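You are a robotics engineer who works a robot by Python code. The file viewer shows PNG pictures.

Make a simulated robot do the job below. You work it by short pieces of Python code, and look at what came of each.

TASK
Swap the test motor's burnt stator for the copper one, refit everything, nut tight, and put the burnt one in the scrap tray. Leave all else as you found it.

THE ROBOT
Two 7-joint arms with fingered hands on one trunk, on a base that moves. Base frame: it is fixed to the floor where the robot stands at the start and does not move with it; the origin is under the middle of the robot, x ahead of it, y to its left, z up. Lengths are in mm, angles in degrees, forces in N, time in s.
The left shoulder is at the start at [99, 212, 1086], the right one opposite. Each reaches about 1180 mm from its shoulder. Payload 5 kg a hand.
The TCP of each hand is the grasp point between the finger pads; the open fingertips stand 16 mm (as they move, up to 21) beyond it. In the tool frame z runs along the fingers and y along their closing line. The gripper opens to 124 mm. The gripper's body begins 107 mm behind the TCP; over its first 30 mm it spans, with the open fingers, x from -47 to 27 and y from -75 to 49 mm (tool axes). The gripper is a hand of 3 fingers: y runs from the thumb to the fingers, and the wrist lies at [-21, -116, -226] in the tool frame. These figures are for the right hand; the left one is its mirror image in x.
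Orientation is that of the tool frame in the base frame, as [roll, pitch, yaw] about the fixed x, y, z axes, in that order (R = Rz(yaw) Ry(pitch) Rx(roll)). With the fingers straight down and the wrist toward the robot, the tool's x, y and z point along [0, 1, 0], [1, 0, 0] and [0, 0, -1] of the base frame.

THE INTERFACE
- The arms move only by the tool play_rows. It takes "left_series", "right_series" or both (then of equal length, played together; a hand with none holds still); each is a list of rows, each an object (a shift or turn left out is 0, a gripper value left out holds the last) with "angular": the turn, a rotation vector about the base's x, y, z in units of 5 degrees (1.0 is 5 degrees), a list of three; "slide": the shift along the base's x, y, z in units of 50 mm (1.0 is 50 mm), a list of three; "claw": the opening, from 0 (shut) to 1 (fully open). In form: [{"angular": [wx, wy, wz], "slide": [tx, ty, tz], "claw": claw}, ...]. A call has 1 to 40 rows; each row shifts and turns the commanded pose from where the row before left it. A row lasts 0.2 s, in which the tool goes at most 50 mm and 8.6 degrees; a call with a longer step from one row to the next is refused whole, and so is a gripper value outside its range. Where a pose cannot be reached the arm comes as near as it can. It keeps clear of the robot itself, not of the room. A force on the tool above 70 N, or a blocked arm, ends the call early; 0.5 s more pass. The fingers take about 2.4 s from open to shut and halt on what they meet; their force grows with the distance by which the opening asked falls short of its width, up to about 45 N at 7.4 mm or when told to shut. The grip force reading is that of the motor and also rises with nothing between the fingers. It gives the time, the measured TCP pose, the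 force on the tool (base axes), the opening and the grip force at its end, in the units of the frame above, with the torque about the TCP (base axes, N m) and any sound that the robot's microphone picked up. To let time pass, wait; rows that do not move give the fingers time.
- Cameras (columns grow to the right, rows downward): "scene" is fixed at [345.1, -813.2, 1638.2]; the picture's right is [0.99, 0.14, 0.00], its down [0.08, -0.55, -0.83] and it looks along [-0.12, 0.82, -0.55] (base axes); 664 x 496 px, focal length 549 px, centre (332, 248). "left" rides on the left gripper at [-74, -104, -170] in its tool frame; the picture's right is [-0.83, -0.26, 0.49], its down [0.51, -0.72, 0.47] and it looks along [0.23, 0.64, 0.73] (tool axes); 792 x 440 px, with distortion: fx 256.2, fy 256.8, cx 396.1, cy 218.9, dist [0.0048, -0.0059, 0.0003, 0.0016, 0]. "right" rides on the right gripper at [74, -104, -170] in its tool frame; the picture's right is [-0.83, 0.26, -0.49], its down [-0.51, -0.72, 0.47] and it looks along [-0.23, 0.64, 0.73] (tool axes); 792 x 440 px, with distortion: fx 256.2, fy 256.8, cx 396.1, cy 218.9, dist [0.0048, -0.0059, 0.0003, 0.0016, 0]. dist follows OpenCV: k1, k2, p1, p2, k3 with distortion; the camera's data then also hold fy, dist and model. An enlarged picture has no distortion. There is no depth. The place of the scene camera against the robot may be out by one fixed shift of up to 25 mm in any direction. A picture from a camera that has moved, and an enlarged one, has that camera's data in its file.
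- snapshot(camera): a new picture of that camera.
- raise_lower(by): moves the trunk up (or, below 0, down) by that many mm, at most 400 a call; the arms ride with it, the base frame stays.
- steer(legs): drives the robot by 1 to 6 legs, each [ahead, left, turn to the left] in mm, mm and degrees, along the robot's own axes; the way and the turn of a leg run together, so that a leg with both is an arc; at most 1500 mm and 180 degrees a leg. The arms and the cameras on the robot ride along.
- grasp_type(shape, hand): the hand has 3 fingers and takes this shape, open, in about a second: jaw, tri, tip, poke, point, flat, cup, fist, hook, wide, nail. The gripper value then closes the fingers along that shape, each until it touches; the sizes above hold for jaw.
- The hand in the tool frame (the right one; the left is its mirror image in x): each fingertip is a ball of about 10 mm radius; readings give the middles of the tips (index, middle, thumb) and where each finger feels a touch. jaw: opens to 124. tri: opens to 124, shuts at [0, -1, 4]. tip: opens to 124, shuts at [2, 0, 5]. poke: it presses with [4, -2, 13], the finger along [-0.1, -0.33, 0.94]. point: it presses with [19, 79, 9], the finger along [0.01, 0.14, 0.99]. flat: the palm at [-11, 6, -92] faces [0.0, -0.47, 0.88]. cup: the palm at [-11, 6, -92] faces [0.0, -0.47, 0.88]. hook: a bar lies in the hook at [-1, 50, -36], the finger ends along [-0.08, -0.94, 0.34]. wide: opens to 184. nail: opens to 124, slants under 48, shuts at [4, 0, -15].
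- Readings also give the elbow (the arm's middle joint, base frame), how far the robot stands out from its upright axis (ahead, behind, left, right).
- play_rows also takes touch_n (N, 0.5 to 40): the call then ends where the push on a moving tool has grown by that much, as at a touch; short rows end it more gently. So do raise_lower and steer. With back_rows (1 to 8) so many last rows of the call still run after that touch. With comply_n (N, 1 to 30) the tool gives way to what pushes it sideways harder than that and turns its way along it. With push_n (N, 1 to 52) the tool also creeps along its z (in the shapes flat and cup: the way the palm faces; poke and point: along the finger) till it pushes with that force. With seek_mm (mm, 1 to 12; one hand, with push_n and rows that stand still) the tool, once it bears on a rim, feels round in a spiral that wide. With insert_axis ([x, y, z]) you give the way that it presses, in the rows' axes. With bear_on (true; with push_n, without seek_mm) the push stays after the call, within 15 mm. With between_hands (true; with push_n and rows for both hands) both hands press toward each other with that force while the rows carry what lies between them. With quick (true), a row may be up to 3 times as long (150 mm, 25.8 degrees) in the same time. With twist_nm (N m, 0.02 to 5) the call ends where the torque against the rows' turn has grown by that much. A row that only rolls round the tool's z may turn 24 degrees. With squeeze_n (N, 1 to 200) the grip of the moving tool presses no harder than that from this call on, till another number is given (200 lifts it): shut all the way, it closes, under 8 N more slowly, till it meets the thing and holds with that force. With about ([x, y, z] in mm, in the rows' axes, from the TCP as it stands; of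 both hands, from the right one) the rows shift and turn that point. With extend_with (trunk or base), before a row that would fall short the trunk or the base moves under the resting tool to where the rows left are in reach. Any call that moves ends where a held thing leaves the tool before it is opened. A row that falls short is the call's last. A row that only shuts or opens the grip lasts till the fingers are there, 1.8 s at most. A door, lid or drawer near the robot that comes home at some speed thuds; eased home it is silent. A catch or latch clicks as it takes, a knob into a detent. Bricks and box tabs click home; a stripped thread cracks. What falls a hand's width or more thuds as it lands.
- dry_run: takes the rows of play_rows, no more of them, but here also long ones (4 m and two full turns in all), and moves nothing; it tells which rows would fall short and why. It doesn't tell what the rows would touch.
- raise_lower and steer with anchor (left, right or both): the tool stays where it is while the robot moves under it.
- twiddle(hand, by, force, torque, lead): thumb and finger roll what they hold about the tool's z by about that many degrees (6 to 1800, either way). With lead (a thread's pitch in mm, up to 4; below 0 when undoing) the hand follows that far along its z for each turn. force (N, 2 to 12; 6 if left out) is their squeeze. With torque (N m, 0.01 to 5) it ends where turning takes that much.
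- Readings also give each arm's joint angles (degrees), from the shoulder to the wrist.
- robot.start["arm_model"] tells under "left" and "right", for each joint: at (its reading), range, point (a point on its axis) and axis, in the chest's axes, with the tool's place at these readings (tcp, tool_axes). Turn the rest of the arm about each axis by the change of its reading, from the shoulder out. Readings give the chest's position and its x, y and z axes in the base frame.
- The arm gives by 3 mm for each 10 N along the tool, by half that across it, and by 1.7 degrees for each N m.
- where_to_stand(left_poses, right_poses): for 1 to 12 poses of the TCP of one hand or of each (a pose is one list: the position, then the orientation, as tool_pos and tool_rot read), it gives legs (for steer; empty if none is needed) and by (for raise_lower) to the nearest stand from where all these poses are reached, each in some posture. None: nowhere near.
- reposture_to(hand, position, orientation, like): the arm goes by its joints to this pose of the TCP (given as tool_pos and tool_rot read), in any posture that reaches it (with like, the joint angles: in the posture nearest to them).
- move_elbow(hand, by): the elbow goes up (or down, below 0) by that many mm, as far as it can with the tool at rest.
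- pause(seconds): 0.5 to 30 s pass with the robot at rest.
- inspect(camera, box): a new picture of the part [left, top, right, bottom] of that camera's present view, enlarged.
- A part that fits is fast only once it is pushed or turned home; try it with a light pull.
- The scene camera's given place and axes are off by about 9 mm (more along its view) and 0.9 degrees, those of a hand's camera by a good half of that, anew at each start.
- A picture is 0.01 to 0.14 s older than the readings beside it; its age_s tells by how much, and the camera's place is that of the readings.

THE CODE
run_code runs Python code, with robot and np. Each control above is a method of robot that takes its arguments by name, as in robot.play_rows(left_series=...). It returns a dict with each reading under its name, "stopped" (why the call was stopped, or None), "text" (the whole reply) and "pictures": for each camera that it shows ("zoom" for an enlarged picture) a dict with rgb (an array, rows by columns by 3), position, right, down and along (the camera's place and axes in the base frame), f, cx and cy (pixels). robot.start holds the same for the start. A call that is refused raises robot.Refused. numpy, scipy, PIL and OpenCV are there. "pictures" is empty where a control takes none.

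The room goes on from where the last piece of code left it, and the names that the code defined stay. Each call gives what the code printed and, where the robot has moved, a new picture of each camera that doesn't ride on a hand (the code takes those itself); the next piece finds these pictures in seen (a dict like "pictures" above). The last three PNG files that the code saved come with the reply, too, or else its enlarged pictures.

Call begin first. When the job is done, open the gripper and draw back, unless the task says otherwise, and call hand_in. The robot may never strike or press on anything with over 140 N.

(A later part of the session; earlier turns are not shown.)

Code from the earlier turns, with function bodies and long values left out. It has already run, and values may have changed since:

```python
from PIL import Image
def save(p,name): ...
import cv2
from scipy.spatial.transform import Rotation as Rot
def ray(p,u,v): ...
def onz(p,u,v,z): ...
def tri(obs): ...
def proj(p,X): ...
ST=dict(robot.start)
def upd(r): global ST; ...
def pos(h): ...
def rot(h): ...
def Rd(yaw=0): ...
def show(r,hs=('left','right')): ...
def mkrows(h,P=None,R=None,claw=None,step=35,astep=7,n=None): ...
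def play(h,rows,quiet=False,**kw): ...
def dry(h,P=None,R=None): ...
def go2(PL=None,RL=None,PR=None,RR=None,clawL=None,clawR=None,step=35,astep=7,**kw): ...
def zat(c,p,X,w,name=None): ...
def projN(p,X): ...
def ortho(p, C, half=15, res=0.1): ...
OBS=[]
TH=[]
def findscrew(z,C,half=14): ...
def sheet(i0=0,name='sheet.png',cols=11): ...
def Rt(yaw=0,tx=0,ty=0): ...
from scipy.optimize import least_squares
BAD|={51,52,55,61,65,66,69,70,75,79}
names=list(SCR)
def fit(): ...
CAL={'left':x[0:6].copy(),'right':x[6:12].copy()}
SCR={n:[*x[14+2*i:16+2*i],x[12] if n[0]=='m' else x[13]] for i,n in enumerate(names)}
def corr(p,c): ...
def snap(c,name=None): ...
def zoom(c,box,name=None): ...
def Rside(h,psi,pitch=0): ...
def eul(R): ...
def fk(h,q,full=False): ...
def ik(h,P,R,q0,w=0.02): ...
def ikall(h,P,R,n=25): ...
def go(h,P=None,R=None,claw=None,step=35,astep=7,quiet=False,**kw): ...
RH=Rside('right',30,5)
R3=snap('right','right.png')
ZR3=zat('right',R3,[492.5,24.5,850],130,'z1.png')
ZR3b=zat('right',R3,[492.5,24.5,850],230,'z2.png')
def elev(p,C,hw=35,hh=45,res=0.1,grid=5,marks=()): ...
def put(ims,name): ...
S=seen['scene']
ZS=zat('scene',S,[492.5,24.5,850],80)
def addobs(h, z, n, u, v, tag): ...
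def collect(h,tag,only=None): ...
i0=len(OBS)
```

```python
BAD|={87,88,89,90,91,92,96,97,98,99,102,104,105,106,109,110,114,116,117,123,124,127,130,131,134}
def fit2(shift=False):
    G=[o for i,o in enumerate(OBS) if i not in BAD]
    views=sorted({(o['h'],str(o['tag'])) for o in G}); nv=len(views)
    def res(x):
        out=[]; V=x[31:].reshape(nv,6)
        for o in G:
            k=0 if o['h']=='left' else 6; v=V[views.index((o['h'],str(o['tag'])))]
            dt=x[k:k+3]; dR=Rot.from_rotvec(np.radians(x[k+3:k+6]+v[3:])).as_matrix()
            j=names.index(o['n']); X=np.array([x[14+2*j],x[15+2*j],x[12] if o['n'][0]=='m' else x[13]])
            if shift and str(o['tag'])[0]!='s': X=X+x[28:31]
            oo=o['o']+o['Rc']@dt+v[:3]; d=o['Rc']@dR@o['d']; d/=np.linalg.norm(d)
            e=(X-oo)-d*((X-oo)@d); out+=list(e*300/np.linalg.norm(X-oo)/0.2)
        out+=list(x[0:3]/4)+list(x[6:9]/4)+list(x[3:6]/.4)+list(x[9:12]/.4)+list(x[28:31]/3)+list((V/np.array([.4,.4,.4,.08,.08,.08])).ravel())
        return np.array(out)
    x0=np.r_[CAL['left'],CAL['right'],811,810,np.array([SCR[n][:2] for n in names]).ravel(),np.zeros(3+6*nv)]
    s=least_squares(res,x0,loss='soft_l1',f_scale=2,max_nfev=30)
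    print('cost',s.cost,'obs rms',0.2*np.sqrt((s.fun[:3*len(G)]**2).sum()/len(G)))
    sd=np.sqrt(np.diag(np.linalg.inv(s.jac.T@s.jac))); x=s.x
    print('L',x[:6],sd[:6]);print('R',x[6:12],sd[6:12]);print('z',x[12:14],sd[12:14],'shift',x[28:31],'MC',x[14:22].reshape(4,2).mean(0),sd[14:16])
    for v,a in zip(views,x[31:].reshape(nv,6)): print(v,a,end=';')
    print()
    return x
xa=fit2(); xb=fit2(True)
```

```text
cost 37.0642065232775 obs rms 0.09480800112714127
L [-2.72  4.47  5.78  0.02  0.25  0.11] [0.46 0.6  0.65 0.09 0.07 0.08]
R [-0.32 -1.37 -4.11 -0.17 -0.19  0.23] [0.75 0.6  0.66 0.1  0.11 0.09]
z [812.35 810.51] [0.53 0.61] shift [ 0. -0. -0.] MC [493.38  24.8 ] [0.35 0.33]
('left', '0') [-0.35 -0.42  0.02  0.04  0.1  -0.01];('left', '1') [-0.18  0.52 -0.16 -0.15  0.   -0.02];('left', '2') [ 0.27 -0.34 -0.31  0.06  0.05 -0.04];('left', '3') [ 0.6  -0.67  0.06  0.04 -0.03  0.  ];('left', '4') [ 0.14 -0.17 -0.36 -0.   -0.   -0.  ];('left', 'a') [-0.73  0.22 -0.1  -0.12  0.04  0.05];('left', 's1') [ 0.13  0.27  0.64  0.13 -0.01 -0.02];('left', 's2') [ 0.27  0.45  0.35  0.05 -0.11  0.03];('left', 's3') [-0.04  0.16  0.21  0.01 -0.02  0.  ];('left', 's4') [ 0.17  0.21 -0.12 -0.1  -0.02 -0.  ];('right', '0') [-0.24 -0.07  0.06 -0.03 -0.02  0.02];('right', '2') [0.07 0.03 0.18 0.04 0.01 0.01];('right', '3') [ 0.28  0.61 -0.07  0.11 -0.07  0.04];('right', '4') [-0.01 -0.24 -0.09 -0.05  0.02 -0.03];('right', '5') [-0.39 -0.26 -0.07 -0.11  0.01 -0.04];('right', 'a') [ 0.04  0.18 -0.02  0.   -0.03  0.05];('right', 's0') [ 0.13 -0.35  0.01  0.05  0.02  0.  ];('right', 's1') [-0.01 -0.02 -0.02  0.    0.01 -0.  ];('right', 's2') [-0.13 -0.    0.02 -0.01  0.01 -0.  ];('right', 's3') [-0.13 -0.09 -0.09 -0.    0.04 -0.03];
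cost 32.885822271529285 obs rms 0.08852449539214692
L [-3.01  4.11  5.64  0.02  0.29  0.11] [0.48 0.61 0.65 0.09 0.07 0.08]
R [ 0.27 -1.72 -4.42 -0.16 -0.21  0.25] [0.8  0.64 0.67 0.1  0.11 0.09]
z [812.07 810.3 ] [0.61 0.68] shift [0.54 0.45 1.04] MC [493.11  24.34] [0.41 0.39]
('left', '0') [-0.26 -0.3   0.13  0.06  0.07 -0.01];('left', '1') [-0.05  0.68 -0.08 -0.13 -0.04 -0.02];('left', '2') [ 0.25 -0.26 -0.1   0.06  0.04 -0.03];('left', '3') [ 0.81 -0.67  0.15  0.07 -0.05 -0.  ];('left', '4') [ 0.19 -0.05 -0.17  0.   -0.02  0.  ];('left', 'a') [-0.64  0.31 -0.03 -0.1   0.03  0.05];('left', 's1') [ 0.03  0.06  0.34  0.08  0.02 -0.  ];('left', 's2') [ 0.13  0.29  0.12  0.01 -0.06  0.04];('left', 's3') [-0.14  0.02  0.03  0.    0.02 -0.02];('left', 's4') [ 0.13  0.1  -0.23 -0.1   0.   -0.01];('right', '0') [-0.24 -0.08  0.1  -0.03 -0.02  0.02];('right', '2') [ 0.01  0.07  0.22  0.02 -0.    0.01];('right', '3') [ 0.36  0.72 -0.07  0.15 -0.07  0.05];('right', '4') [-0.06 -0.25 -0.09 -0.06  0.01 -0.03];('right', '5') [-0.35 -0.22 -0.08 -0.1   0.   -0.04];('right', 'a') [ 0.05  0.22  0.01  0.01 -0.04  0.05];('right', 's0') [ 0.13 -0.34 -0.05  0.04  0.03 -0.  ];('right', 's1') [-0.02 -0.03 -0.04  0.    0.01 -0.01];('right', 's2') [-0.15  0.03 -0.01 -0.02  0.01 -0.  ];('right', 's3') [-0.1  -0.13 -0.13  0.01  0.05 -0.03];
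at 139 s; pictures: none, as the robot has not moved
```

```python
x=xa
CAL={'left':x[0:6].copy(),'right':x[6:12].copy()}
SCR={n:[*x[14+2*i:16+2*i],x[12] if n[0]=='m' else x[13]] for i,n in enumerate(names)}
MC=np.mean([SCR[n] for n in ['m1','m2','m3','m4']],0)
go('left',[600,60,960],Rd(-30))
go('left',[735,20,900],Rd(-10)); print(ST['left_joint angles'])
upd(robot.pause(seconds=0.6))
L4=snap('left','left.png'); ZL4=zat('left',L4,[750,-70,810],90,'z1.png')
go('left',[715,-20,880],Rd(-50)); upd(robot.pause(seconds=0.6))
L5=snap('left'); ZL5=zat('left',L5,[750,-70,810],90,'z2.png')
```

```text
t 144.4 stopped: None
  left [601.3, 59.0, 959.8] [179.9, -0.1, 60.1] F [-0.7, 0.6, -1.0] T [-0.02, 0.03, -0.01] gap 116.9 gf 0.0
t 146.6 stopped: None
  left [730.8, 22.1, 901.8] [-179.7, 0.2, 79.7] F [-0.9, -0.1, 0.0] T [-0.02, 0.03, 0.02] gap 117.0 gf 0.0
[107.0, 14.3, -55.0, 62.1, 43.2, -74.6, 27.5]
t 151.3 stopped: None
  left [716.6, -20.1, 879.4] [-179.8, -0.3, 40.2] F [0.8, -0.1, 0.5] T [-0.01, 0.01, -0.01] gap 117.0 gf 0.1
at 153 s; pictures: scene, left.png, z1.png, z2.png
```

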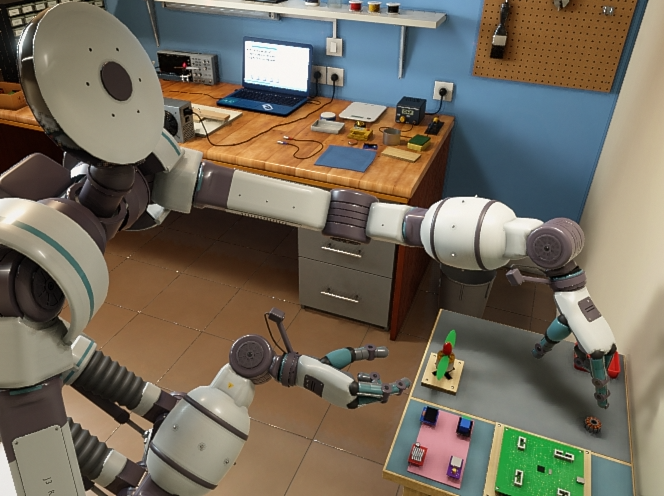

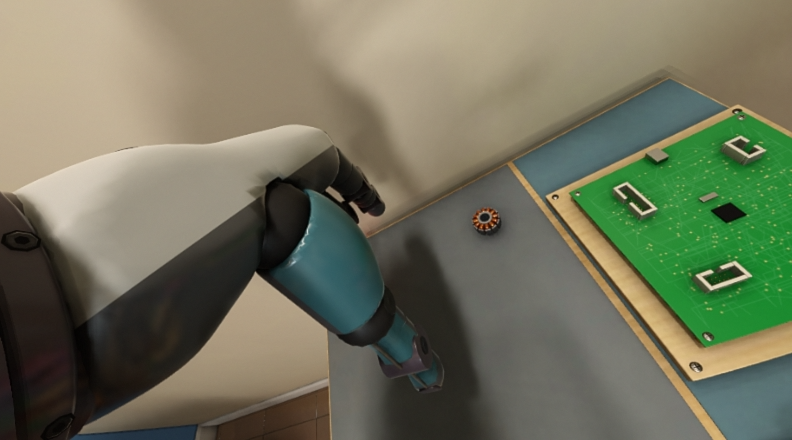

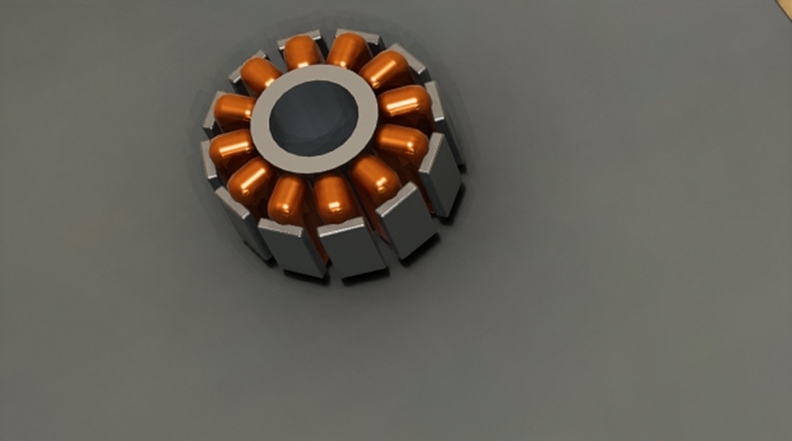

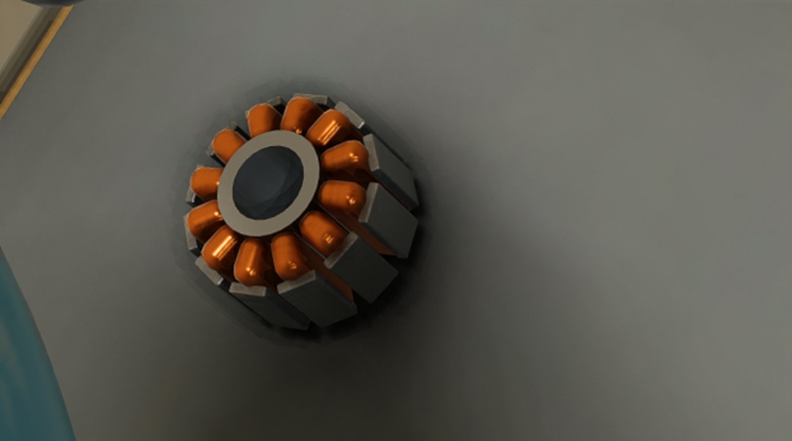

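```python
CS,e=tri([(ZL4,314,118),(ZL5,268.5,183)]); print(CS,e)
def top(p,C,half=20,res=0.05,grid=5,marks=()):
    im,X=ortho(p,C,half,res); im=im.copy(); ov=im.copy(); n=im.shape[0]
    for s in np.arange(-np.floor(half/grid)*grid,half,grid):
        k=int(round(s/res+(n-1)/2)); col=(255,0,255) if s==0 else (255,255,255)
        cv2.line(ov,(k,0),(k,n),col,1); cv2.line(ov,(0,k),(n,k),col,1)
        for I in (im,ov):
            cv2.putText(I,f'{C[1]-s:.1f}',(k+2,12),0,0.4,(0,255,255),1); cv2.putText(I,f'{C[0]-s:.1f}',(2,k-2),0,0.4,(0,255,255),1)
    return cv2.addWeighted(im,0.7,ov,0.3,0)
put([top(ZL4,CS,20,0.06),top(ZL5,CS,20,0.06)],'o1.png')
put([elev(ZL4,CS,22,25,0.07),elev(ZL5,CS,22,25,0.07)],'e.png')
go('left',[700,40,930],Rd(-30)); go('left',[640,180,940],Rd(-10)); upd(robot.pause(seconds=0.6))
L6=snap('left'); ZT=zat('left',L6,[800,100,815],150)
put([top(ZT,[800,100,800],80,0.2,10),top(ZT,[800,100,825],80,0.2,10)],'o2.png')
```

```text
[763.56 -70.06 819.27] [0.9, 0.9]
t 157.4 stopped: None
  left [699.2, 38.9, 931.7] [179.5, 0.0, 60.3] F [0.1, -0.7, 0.6] T [0.05, 0.02, 0.0] gap 117.0 gf 0.2
t 159.6 stopped: None
  left [640.7, 179.1, 938.4] [-179.7, 0.3, 80.1] F [-0.3, -0.3, -1.0] T [-0.01, 0.0, -0.03] gap 117.0 gf 0.1
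at 162 s; pictures: scene, o1.png, e.png, o2.png
```

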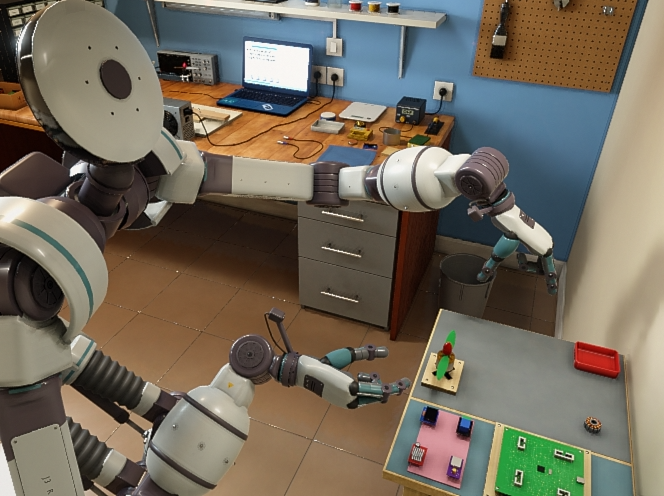

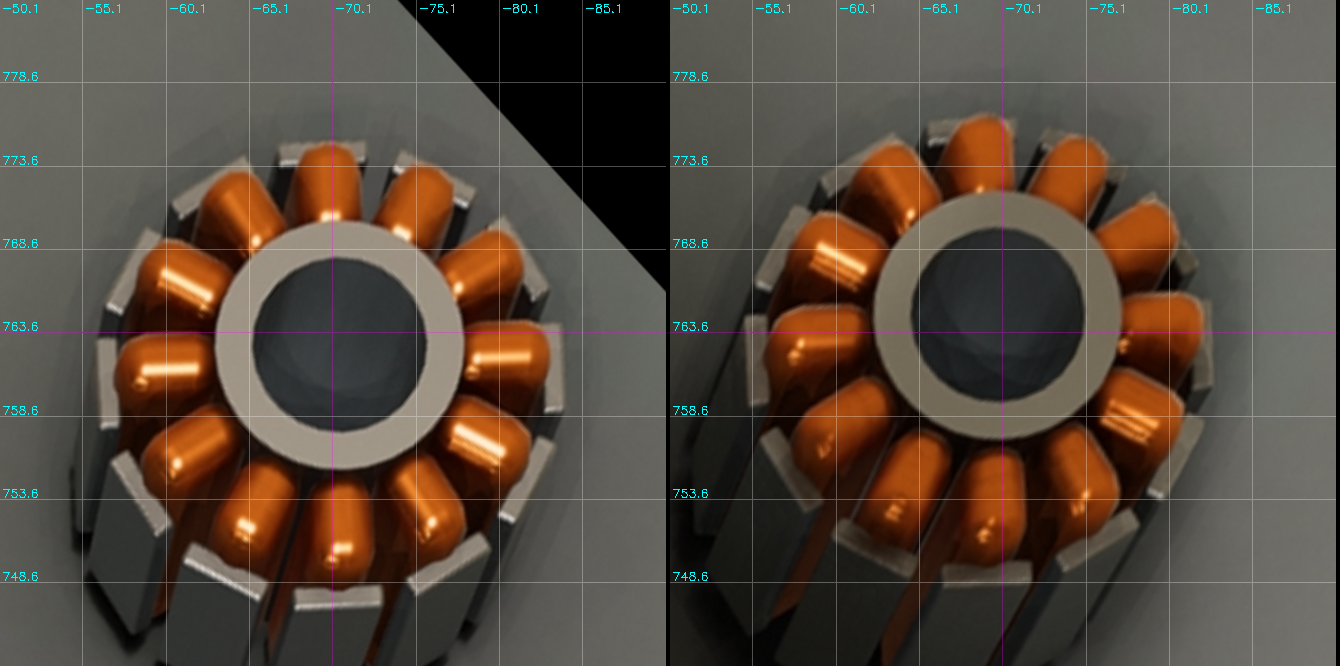

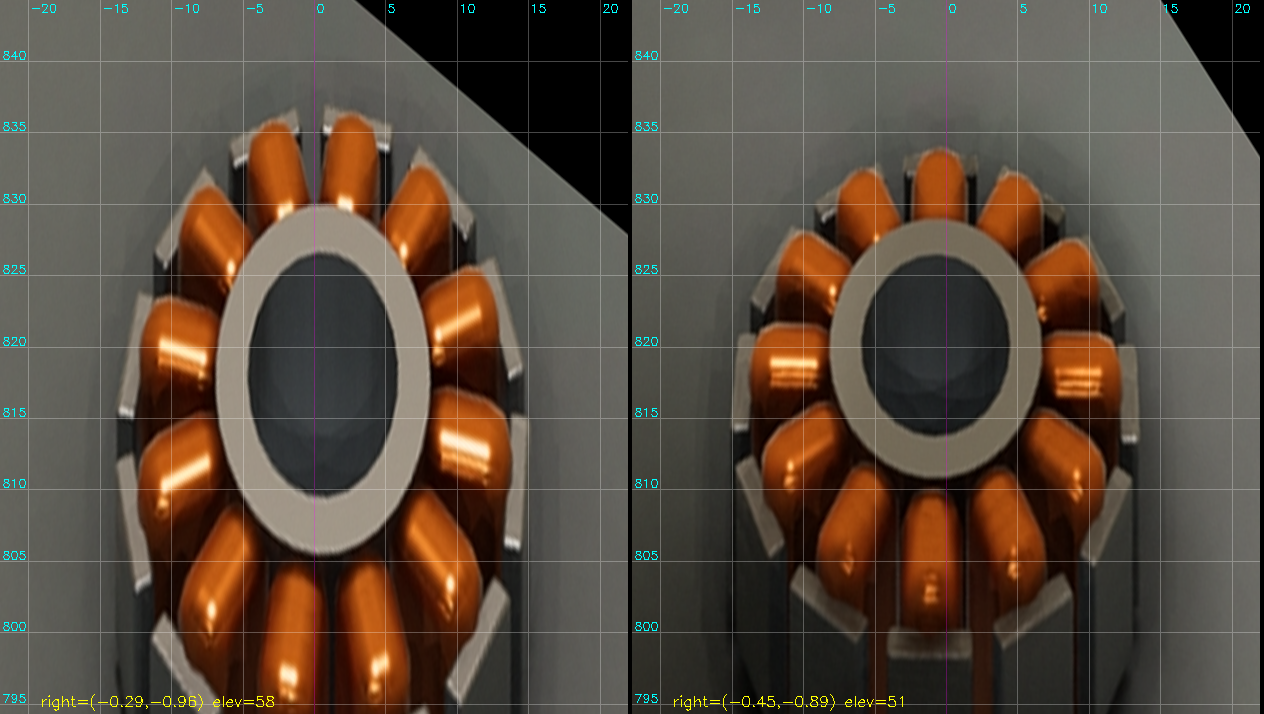

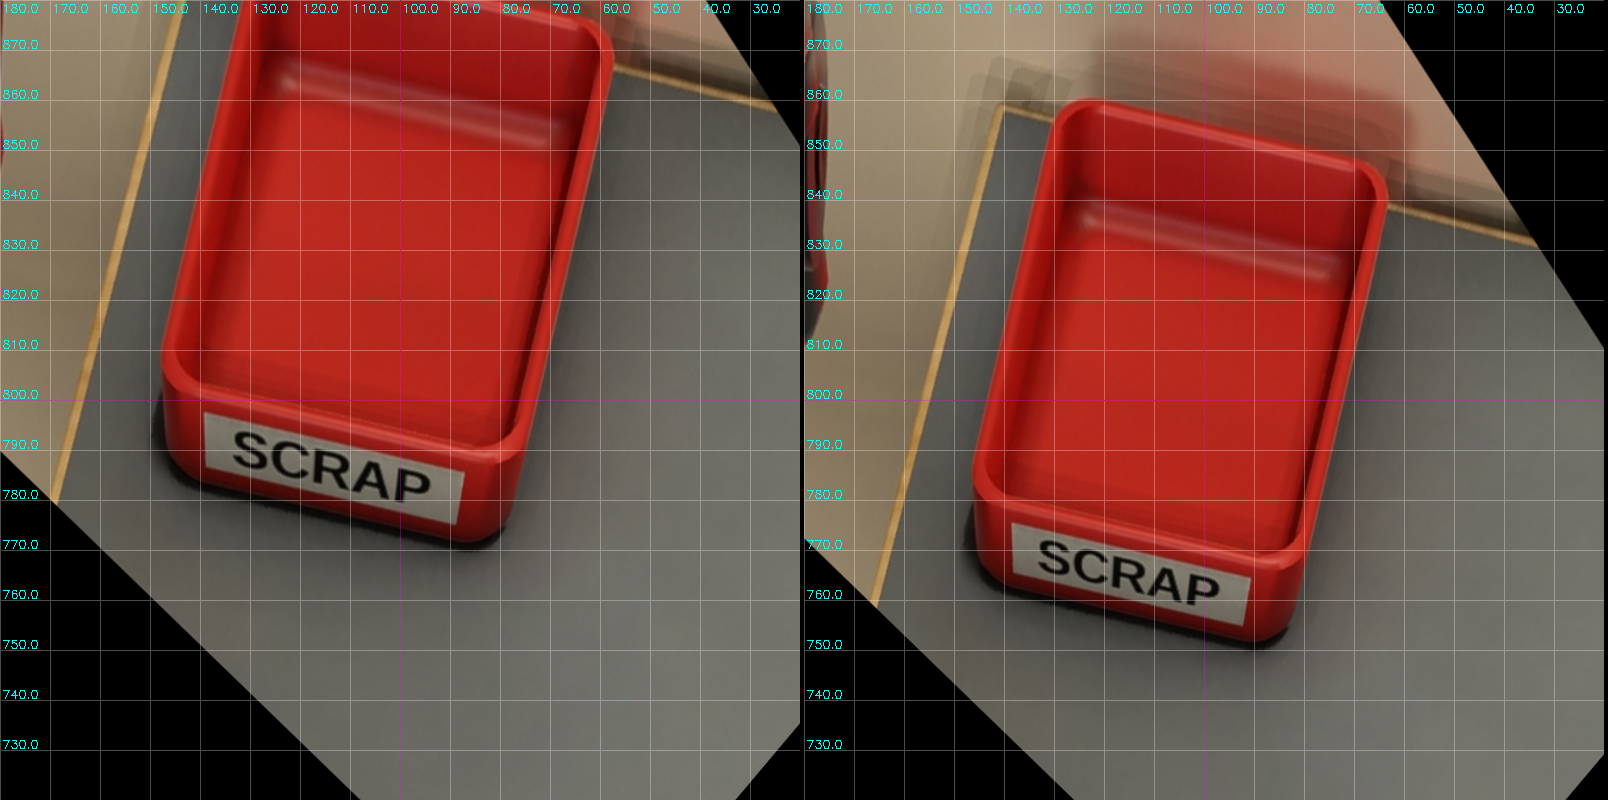

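```python
def fine(h,P,R=None,tol=0.7,n=3,claw=None):
    for i in range(n):
        e=np.array(P)-pos(h); a=0 if R is None else np.degrees((R*rot(h).inv()).magnitude())
        if np.linalg.norm(e)<tol and a<0.5: break
        rows=mkrows(h,P,R,claw,step=15,astep=4)+[{},{}]
        play(h,rows,quiet=True)
    show(ST,(h,))
go('left',[500,120,960],Rd(-14),claw=0.35)
RH=Rside('right',10,8)
PH=np.array([MC[0],MC[1],837.])-RH.apply([0,0,4])
go('right',PH-RH.apply([0,0,100])+[0,0,20],RH,claw=0.48)
go('right',PH-RH.apply([0,0,50]),RH,step=15)
fine('right',PH-RH.apply([0,0,50]),RH); print(ST['right_joint angles'],ST['right_elbow'],ST['right_fingertips'])
dry('right',PH,RH)
R3=snap('right'); ZR3=zat('right',R3,[485,24.5,845],230,'z1.png')
L3=snap('left'); ZL3=zat('left',L3,[465,24.5,845],230,'z2.png')
ZS=zat('scene',snap('scene'),[440,24.5,830],110,'z3.png')
```

```text
t 165.6 stopped: None
  left [499.6, 121.2, 958.6] [179.8, -0.1, 76.1] F [0.4, 1.4, 0.3] T [0.0, 0.0, -0.03] gap 45.1 gf 1.5
t 166.7 stopped: None
  right [391.7, 6.3, 870.3] [178.2, -81.8, 11.7] F [0.3, 0.0, 0.0] T [0.02, -0.05, -0.04] gap 60.1 gf 0.0
t 168.0 stopped: None
  right [440.9, 14.2, 845.1] [-177.0, -82.0, 6.9] F [0.2, -0.7, -0.2] T [0.01, 0.02, -0.01] gap 60.1 gf 0.0
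t 170.1 stopped: None
  right [440.4, 16.0, 845.1] [179.1, -82.0, 10.7] F [-0.1, 0.3, -0.2] T [0.05, -0.04, -0.02] gap 60.1 gf 0.1
[49.6, 6.1, -48.6, 113.9, -63.3, -87.1, 145.8] [-38.0, -237.3, 672.2] [[-0.4, 39.7, 4.7], [-13.1, -4.0, -57.1], [0.3, -41.1, 3.8]]
every row is in reach
right fingertips at the last pose, as now bent (base frame): [[501.0, -14.0, 837.0], [431.0, 18.0, 833.0], [486.0, 66.0, 837.0]]
at 170 s; pictures: scene, z1.png, z2.png, z3.png
```

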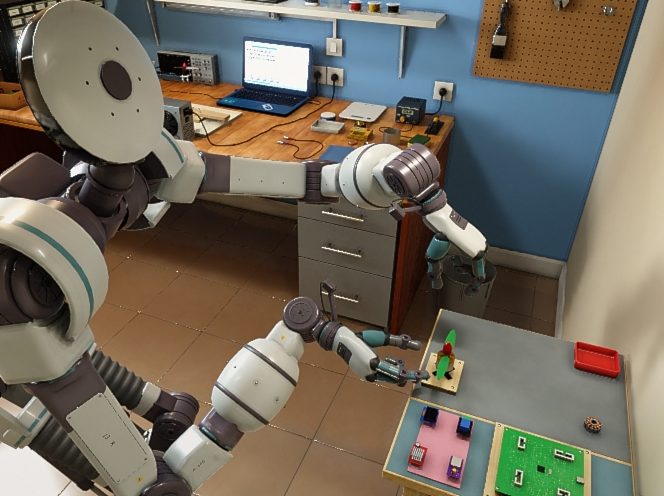

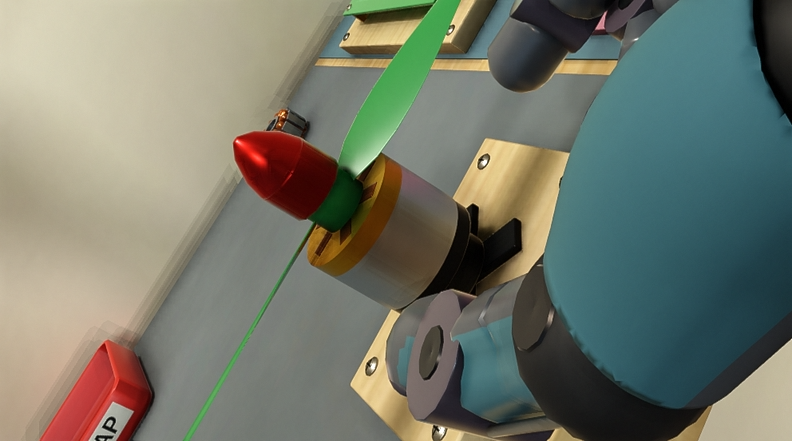

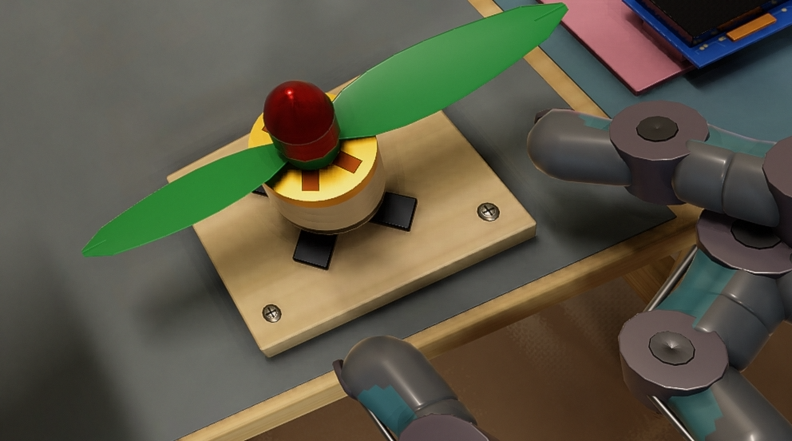

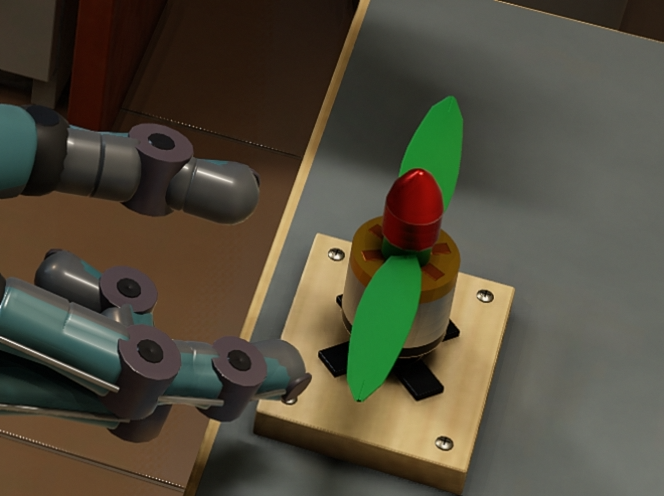

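```python
r=go('right',PH,RH,step=8,touch_n=4)
fine('right',PH,RH)
def views(C=None,w=200,hw=45,hh=45,res=0.12,name='e.png',cams=('right','left','scene'),marks=()):
    C=np.array([MC[0],MC[1],855.]) if C is None else np.array(C,float)
    ims=[];Z={}
    for c in cams:
        p=snap(c); z=zat(c,p,C,w if c!='scene' else w*0.4); Z[c]=z
        ims.append(elev(z,C,hw,hh,res,marks=marks) if c!='left' else top(z,C,hh,res))
    put(ims,name); return Z
Z=views(cams=('right','left'))
ZS=zat('scene',snap('scene'),[470,24.5,830],110,'z3.png')
```

```text
t 172.6 stopped: None
  right [490.9, 24.8, 837.2] [179.2, -82.1, 11.1] F [0.3, 0.6, -0.1] T [0.0, 0.03, 0.0] gap 60.1 gf 0.1
t 174.7 stopped: None
  right [489.4, 24.2, 836.8] [179.3, -82.0, 10.5] F [-0.5, 0.4, -0.2] T [0.0, -0.02, -0.01] gap 60.1 gf 0.1
at 175 s; pictures: scene, e.png, z3.png
```

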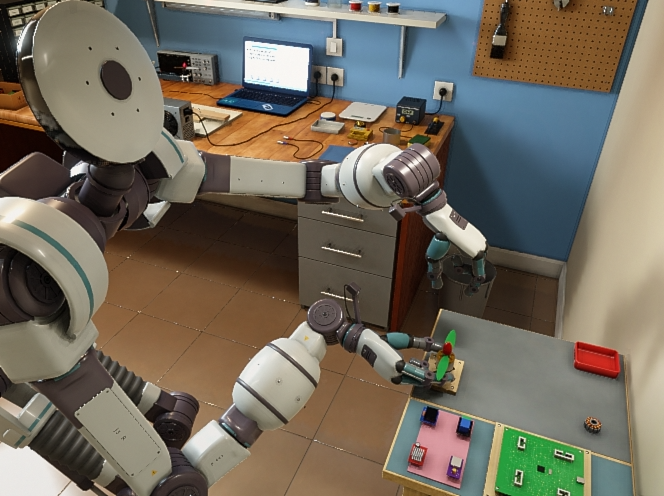

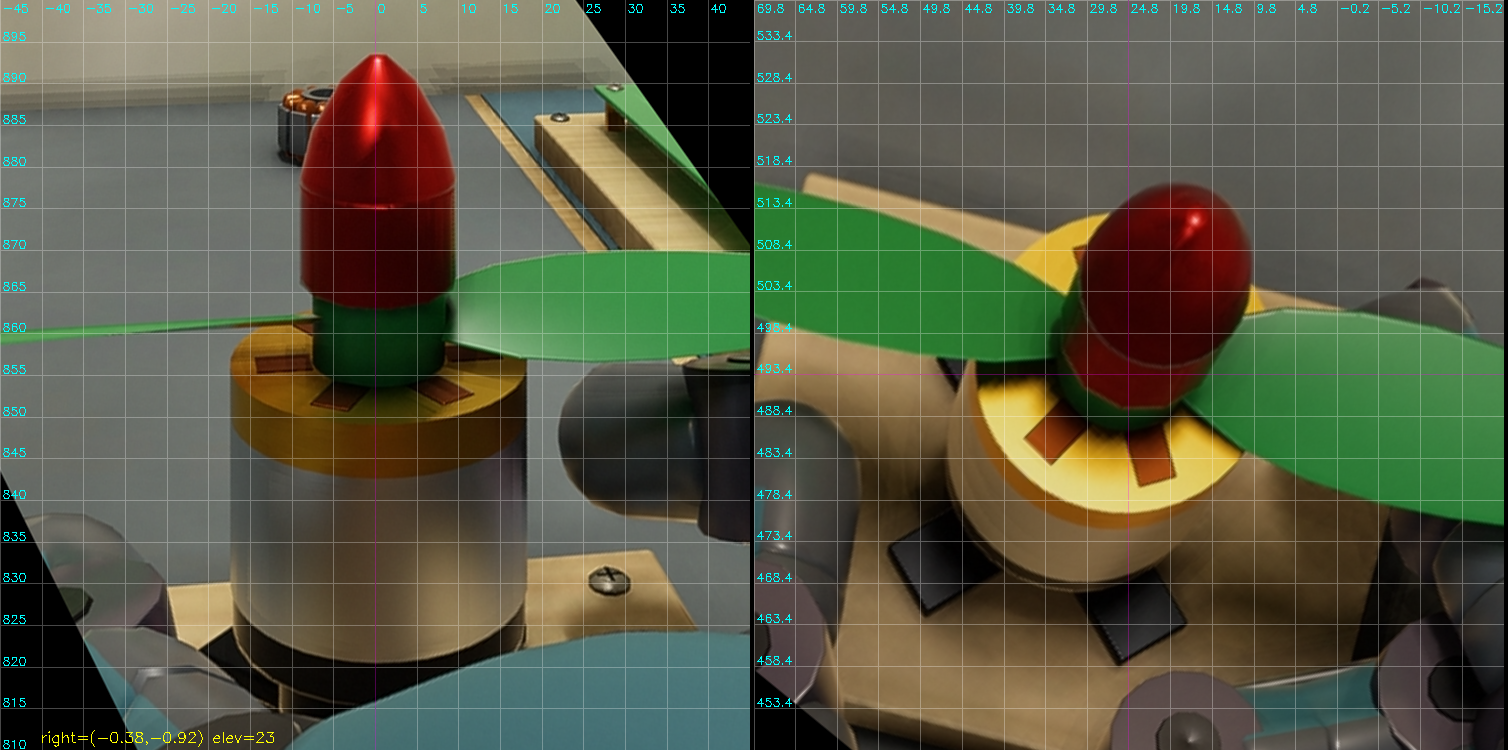

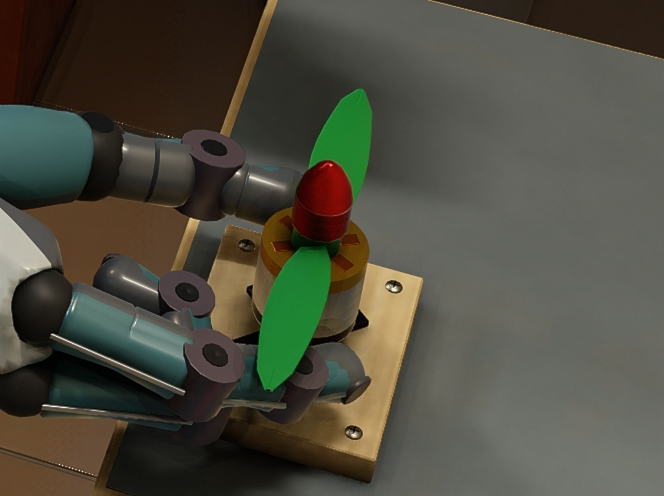

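```python
r=play('right',[{'claw':0.0},{},{},{}],squeeze_n=25); print(r['text'])
RN=Rd(-14)
go('left',[MC[0],MC[1],930],RN,claw=0.33); fine('left',[MC[0],MC[1],915],RN); print(ST['left_fingertips'])
Z=views([MC[0],MC[1],880],w=230,cams=('right','left'))
```

```text
t 177.1 stopped: None
  right [489.6, 23.9, 836.5] [-179.9, -81.9, 9.8] F [-0.2, -0.1, 0.0] T [0.04, 0.03, 0.01] gap 29.5 gf 25.3
time_s: 177.1
left_tool_pos: [499.4, 121.0, 958.6]
left_tool_rot: [179.9, -0.1, 76.1]
left_contact_force: [0.0, -0.5, 0.1]
left_mean force: [0.02, 0.19, -0.04]
left_torque: [0.02, 0.0, 0.01]
left_finger_gap: 41.9
left_grasp_force: 0.1
left_shape: tip
left_fingertips: [[-0.6, 30.5, 5.2], [12.5, -4.6, -56.4], [0.3, -32.0, 4.2]]
left_joint angles: [98.3, 39.4, -49.2, 110.2, 51.8, -90.7, 39.9]
left_elbow: [169.0, 494.3, 980.2]
right_tool_pos: [489.6, 23.9, 836.5]
right_tool_rot: [-179.9, -81.9, 9.8]
right_contact_force: [-0.2, -0.1, 0.0]
right_mean force: [0.15, -0.21, -0.05]
right_torque: [0.04, 0.03, 0.01]
right_finger_gap: 29.5
right_grasp_force: 25.3
right_shape: tip
right_fingertips: [[3.3, 23.9, 5.6], [-12.5, -4.8, -67.9], [0.7, -25.0, 3.0]]
right_touch: [[3.9, 16.6, 4.7], -, [-0.3, -17.1, 2.3]]
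right_joint angles: [53.2, 4.5, -46.9, 107.0, -61.2, -84.4, 148.1]
right_elbow: [-10.0, -223.5, 686.4]
right joints allow a turn about the tool's z of: [80.0, -360.0]
trunk travel left (down, up): [-320.0, 244.0]
robot x, y, heading: [-278.7, 0.5, 0.1]
stands out: [840.0, 290.0, 588.0, 309.0]
chest position: [-206.4, -0.2, 1139.8]
chest axes: [[0.8286, -0.0004, -0.5598], [0.0005, 1.0, 0.0], [0.5598, -0.0003, 0.8286]]
stops so far: 1
t 178.6 stopped: None
  left [495.8, 23.1, 930.5] [179.8, -0.1, 76.1] F [-0.3, 0.0, 0.5] T [0.01, 0.0, 0.03] gap 40.5 gf 0.0
t 181.1 stopped: None
  left [493.3, 25.2, 914.7] [179.9, 0.0, 76.1] F [0.0, -0.2, -0.3] T [0.01, 0.02, -0.02] gap 40.5 gf 0.1
[[-0.6, 30.5, 5.2], [12.5, -4.6, -56.4], [0.1, -31.3, 4.4]]
at 181 s; pictures: scene, e.png
```

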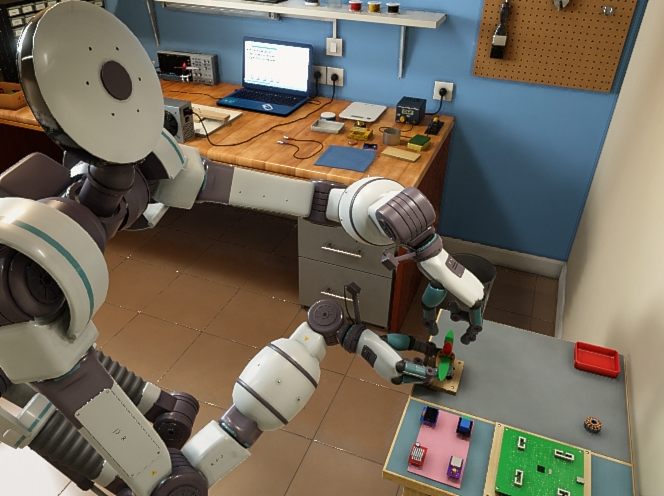

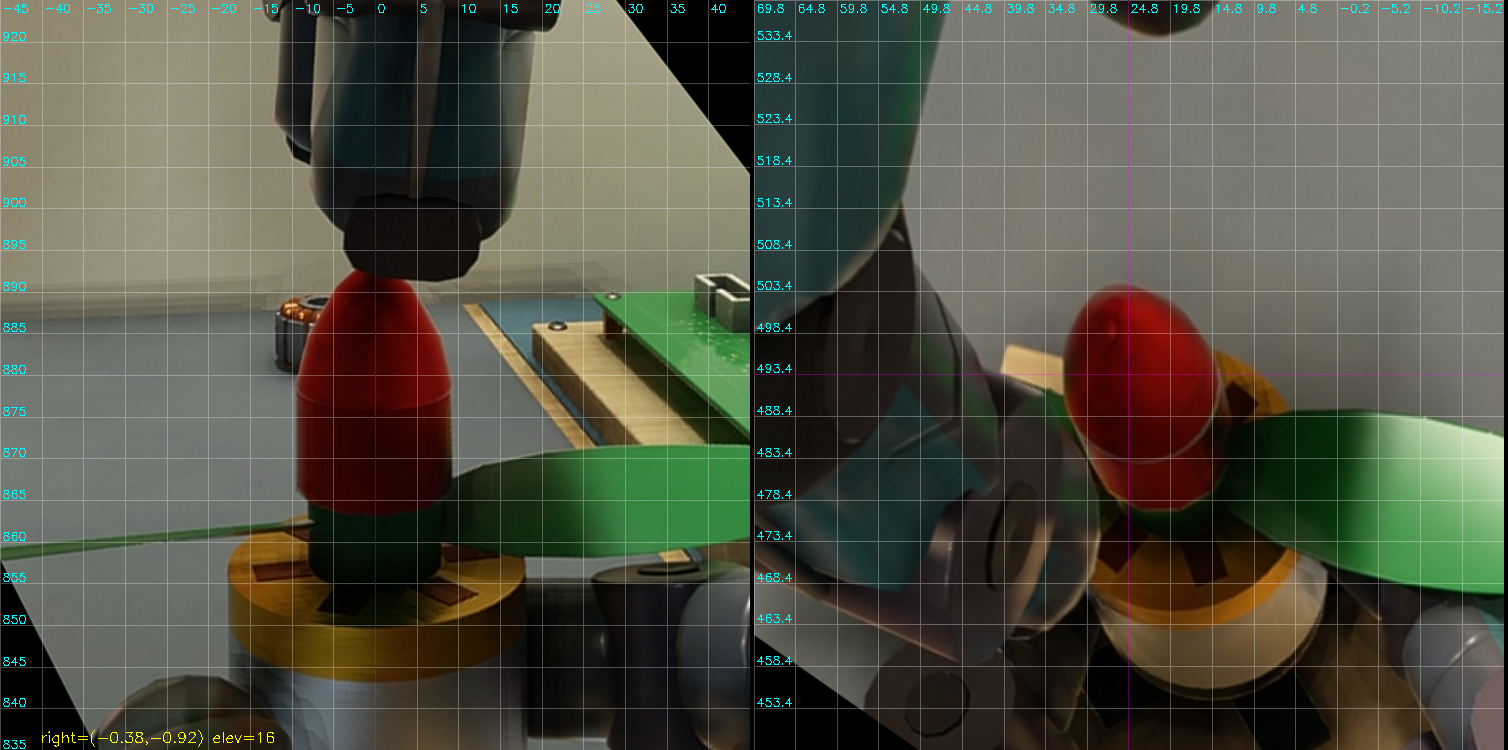

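```python
def info(r,h):
    print(h,'tips',r.get(h+'_fingertips'),'touch',r.get(h+'_touch'),'meanF',r.get(h+'_mean force'),'sound',[ (k,v) for k,v in r.items() if 'sound' in k or 'heard' in k])
def extra(r):
    for l in r['text'].split('\n'):
        if not l.startswith(('left_','right_','time_s','trunk travel','robot x','stands out','chest')): print('   >',l)
PN=np.array([MC[0],MC[1],878.])-RN.apply([-1.0,0,0])
r=go('left',PN,RN,step=8,touch_n=3)
fine('left',PN,RN)
r=play('left',[{'claw':0.0},{},{},{},{}],squeeze_n=8); info(r,'left'); extra(r); show(r,('right',)); info(r,'right')
Z=views([MC[0],MC[1],870],w=200,cams=('right','left'))
ZS=zat('scene',snap('scene'),[470,24.5,850],90,'z3.png')
```

```text
t 183.0 stopped: None
  left [494.5, 25.0, 878.7] [179.9, 0.0, 76.1] F [0.1, 0.4, -0.3] T [0.01, 0.02, 0.0] gap 40.5 gf 0.0
t 185.3 stopped: None
  left [492.5, 25.3, 877.7] [179.8, -0.1, 75.6] F [-0.7, 0.1, 0.5] T [-0.02, -0.01, 0.01] gap 40.5 gf 0.1
t 187.8 stopped: None
  left [493.0, 25.1, 877.2] [179.8, -0.1, 75.6] F [3.0, 0.2, 0.1] T [-0.03, 0.0, 0.01] gap 15.0 gf 7.6
left tips [[-2.6, 17.2, 5.3], [13.2, -4.3, -69.2], [0.2, -16.4, 3.1]] touch [[-0.5, 10.1, 5.0], None, [-1.0, -9.5, 3.0]] meanF [1.33, -0.33, 0.16] sound []
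   > left joints allow a turn about the tool's z of: [210.0, -120.0]
   > stops so far: 1
t 187.8 stopped: None
  right [490.2, 23.1, 835.6] [179.3, -81.9, 10.5] F [-0.7, -0.5, 0.3] T [-0.01, 0.01, 0.02] gap 29.4 gf 25.4
right tips [[3.4, 24.0, 5.4], [-12.5, -2.4, -70.9], [2.6, -24.9, 3.3]] touch [[3.0, 16.8, 4.7], None, [1.9, -17.7, 1.6]] meanF [-0.31, 0.19, 0.11] sound []
at 188 s; pictures: scene, e.png, z3.png
```

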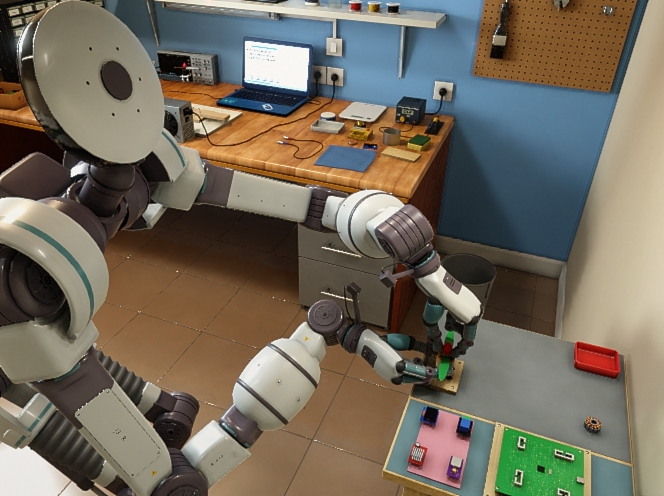

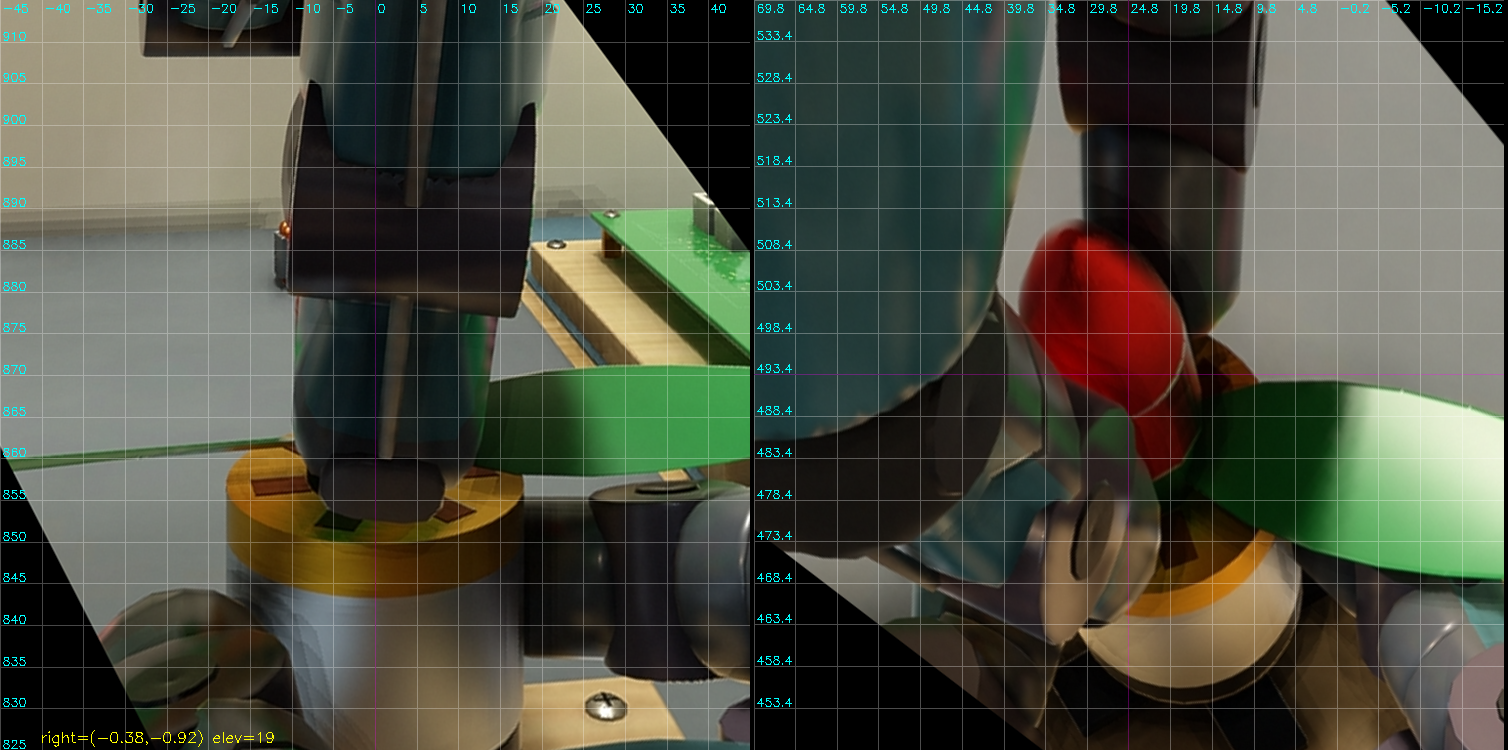

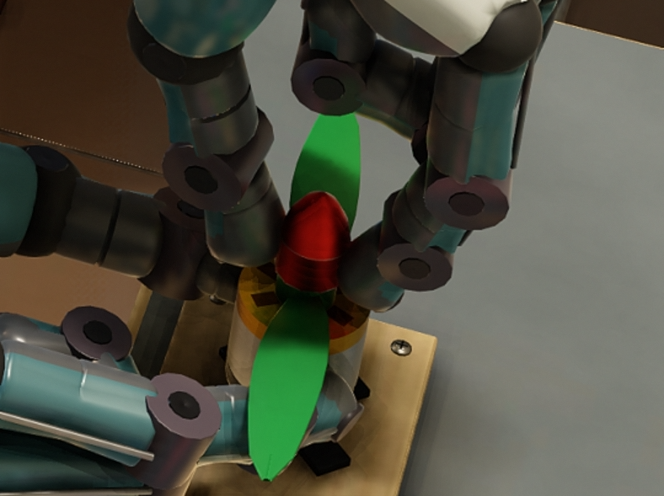

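```python
r=play('left',[{'claw':0.0},{},{}],squeeze_n=20)
def meas(t=0.6):
    r=upd(robot.pause(seconds=t)); return r
for i in range(6):
    r=play('left',[{'angular':[0,0,0.4]},{'angular':[0,0,0.4]},{},{}],twist_nm=0.25,quiet=True)
    print(r['stopped'],r['left_tool_rot'],'TL',r['left_torque'],'FL',r['left_mean force'] if 'left_mean force' in r else r['left_contact_force'],'TR',r['right_torque'],r['left_fingertips'][0],r['left_fingertips'][2],r['left_grasp_force'])
    if r['stopped'] or abs(r['left_torque'][2])>0.25: break
extra(r)
ZS=zat('scene',snap('scene'),[470,24.5,850],90,'z3.png')
```

```text
t 188.5 stopped: None
  left [493.2, 24.3, 877.1] [179.7, 0.0, 75.6] F [1.7, -1.1, 0.4] T [-0.03, -0.04, -0.02] gap 14.5 gf 20.2
None [179.7, 0.3, 79.7] TL [-0.04, -0.03, -0.06] FL [0.39, -3.42, 0.21] TR [0.02, 0.01, -0.01] [-3.5, 15.8, 4.6] [-0.4, -17.9, 3.3] 20.3
None [179.7, -0.1, 83.8] TL [-0.03, -0.07, 0.07] FL [1.29, -2.59, 0.16] TR [0.01, 0.0, -0.01] [-2.9, 16.2, 5.2] [-1.2, -17.3, 2.9] 11.9
None [179.7, -0.4, 87.8] TL [0.01, -0.05, -0.02] FL [0.76, 1.04, -0.1] TR [0.03, -0.01, -0.01] [-2.9, 16.2, 5.2] [-1.2, -17.3, 2.9] 9.0
None [179.6, -0.3, 92.0] TL [-0.01, -0.05, 0.03] FL [0.36, 2.71, 0.32] TR [-0.03, -0.03, 0.0] [-2.7, 15.4, 4.5] [-1.1, -16.1, 2.8] 19.9
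None [179.7, -0.2, 95.8] TL [-0.01, -0.03, 0.0] FL [-0.48, 1.93, 0.43] TR [-0.02, 0.01, -0.01] [-2.7, 15.4, 4.5] [0.1, -15.5, 3.5] 20.1
None [179.8, -0.1, 99.9] TL [-0.01, -0.04, -0.05] FL [-1.69, 3.71, -0.09] TR [0.0, 0.01, 0.03] [-3.8, 15.1, 5.5] [1.2, -15.7, 3.3] 20.4
   > left joints allow a turn about the tool's z of: [240.0, -100.0]
   > stops so far: 1
at 195 s; pictures: scene, z3.png
```

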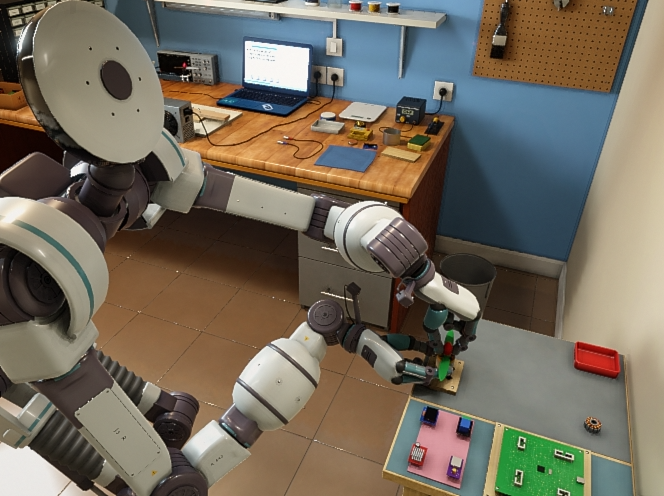

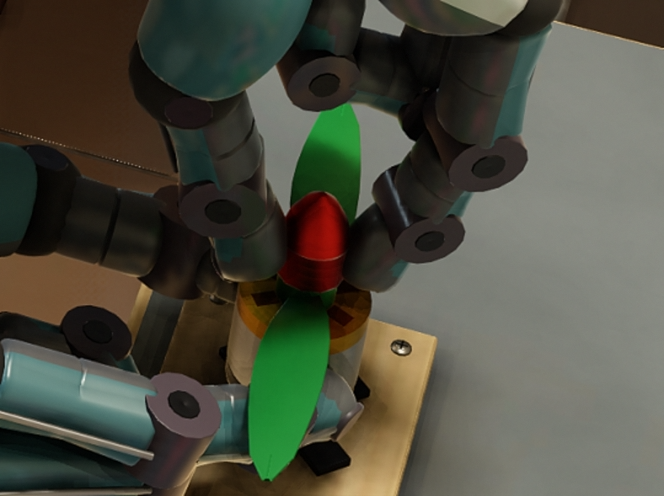

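```python
play('left',[{'claw':0.25},{},{}],quiet=True)
go('left',PN,RN,quiet=True); fine('left',PN,RN)
r=upd(robot.twiddle(hand='left',by=-360,force=6,lead=-1.0)); show(r); extra(r); info(r,'left')
ZS=zat('scene',snap('scene'),[470,24.5,850],90,'z3.png')
```

```text
t 200.4 stopped: None
  left [492.7, 26.4, 879.7] [179.8, 0.0, 75.8] F [0.0, 1.4, -0.5] T [0.02, 0.02, 0.0] gap 33.1 gf 0.0
t 270.0 stopped: None
  left [500.4, 15.7, 879.4] [179.6, 1.0, 117.1] F [-0.4, -0.6, -0.2] T [-0.01, -0.04, -0.01] gap 58.1 gf 0.0
  right [489.9, 23.0, 836.2] [179.3, -82.0, 10.5] F [0.4, 0.4, 0.2] T [0.03, -0.02, 0.0] gap 28.1 gf 25.4
   > stops so far: 1
   > fingers rolled: -360.0
   > strokes: 7
left tips [[-0.7, 38.9, 5.0], [13.7, -4.6, -57.0], [0.0, -39.9, 4.1]] touch None meanF [-0.12, -0.63, -0.01] sound []
at 270 s; pictures: scene, z3.png
```

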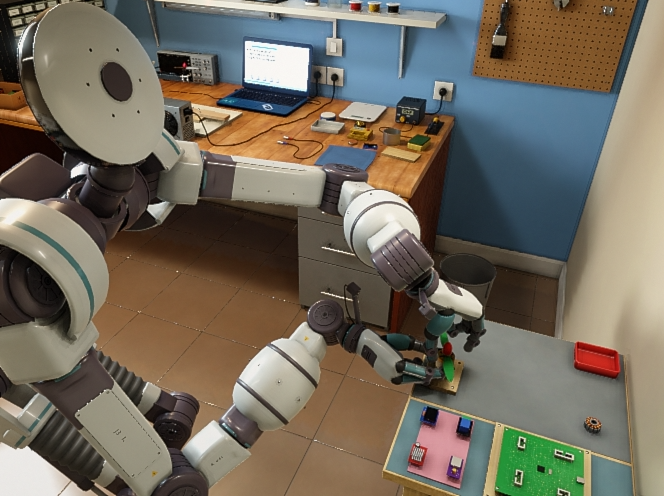

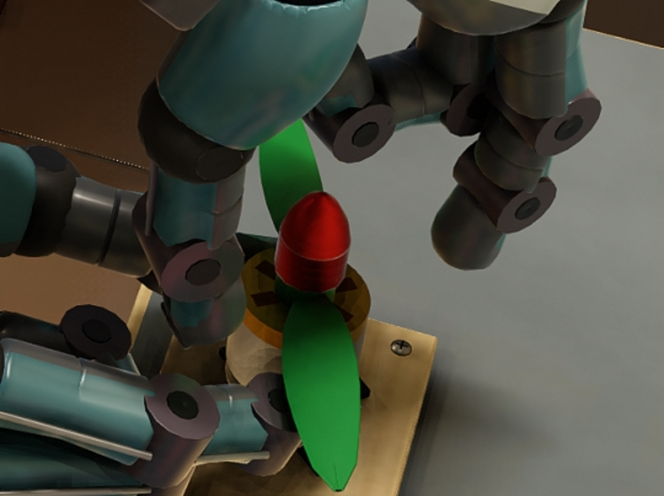

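```python
r=meas(); info(r,'right'); show(r)
Z=views([MC[0],MC[1],860],w=200,cams=('right','left'))
save(Z['right'],'z1.png')
```

```text
right tips [[2.0, 23.5, 4.1], [-12.5, -2.4, -70.9], [0.6, -25.0, 3.2]] touch [[1.7, 18.0, 5.2], None, [1.4, -18.3, 3.7]] meanF [-0.34, -1.09, 0.07] sound []
t 270.6 stopped: None
  left [500.4, 15.7, 879.4] [179.6, 1.0, 117.1] F [0.8, -0.5, -0.5] T [0.02, 0.04, 0.01] gap 58.1 gf 0.0
  right [489.9, 22.9, 836.3] [179.3, -82.0, 10.5] F [0.5, -1.0, 0.5] T [0.01, 0.01, 0.01] gap 28.1 gf 24.5
at 271 s; pictures: scene, e.png, z1.png
```

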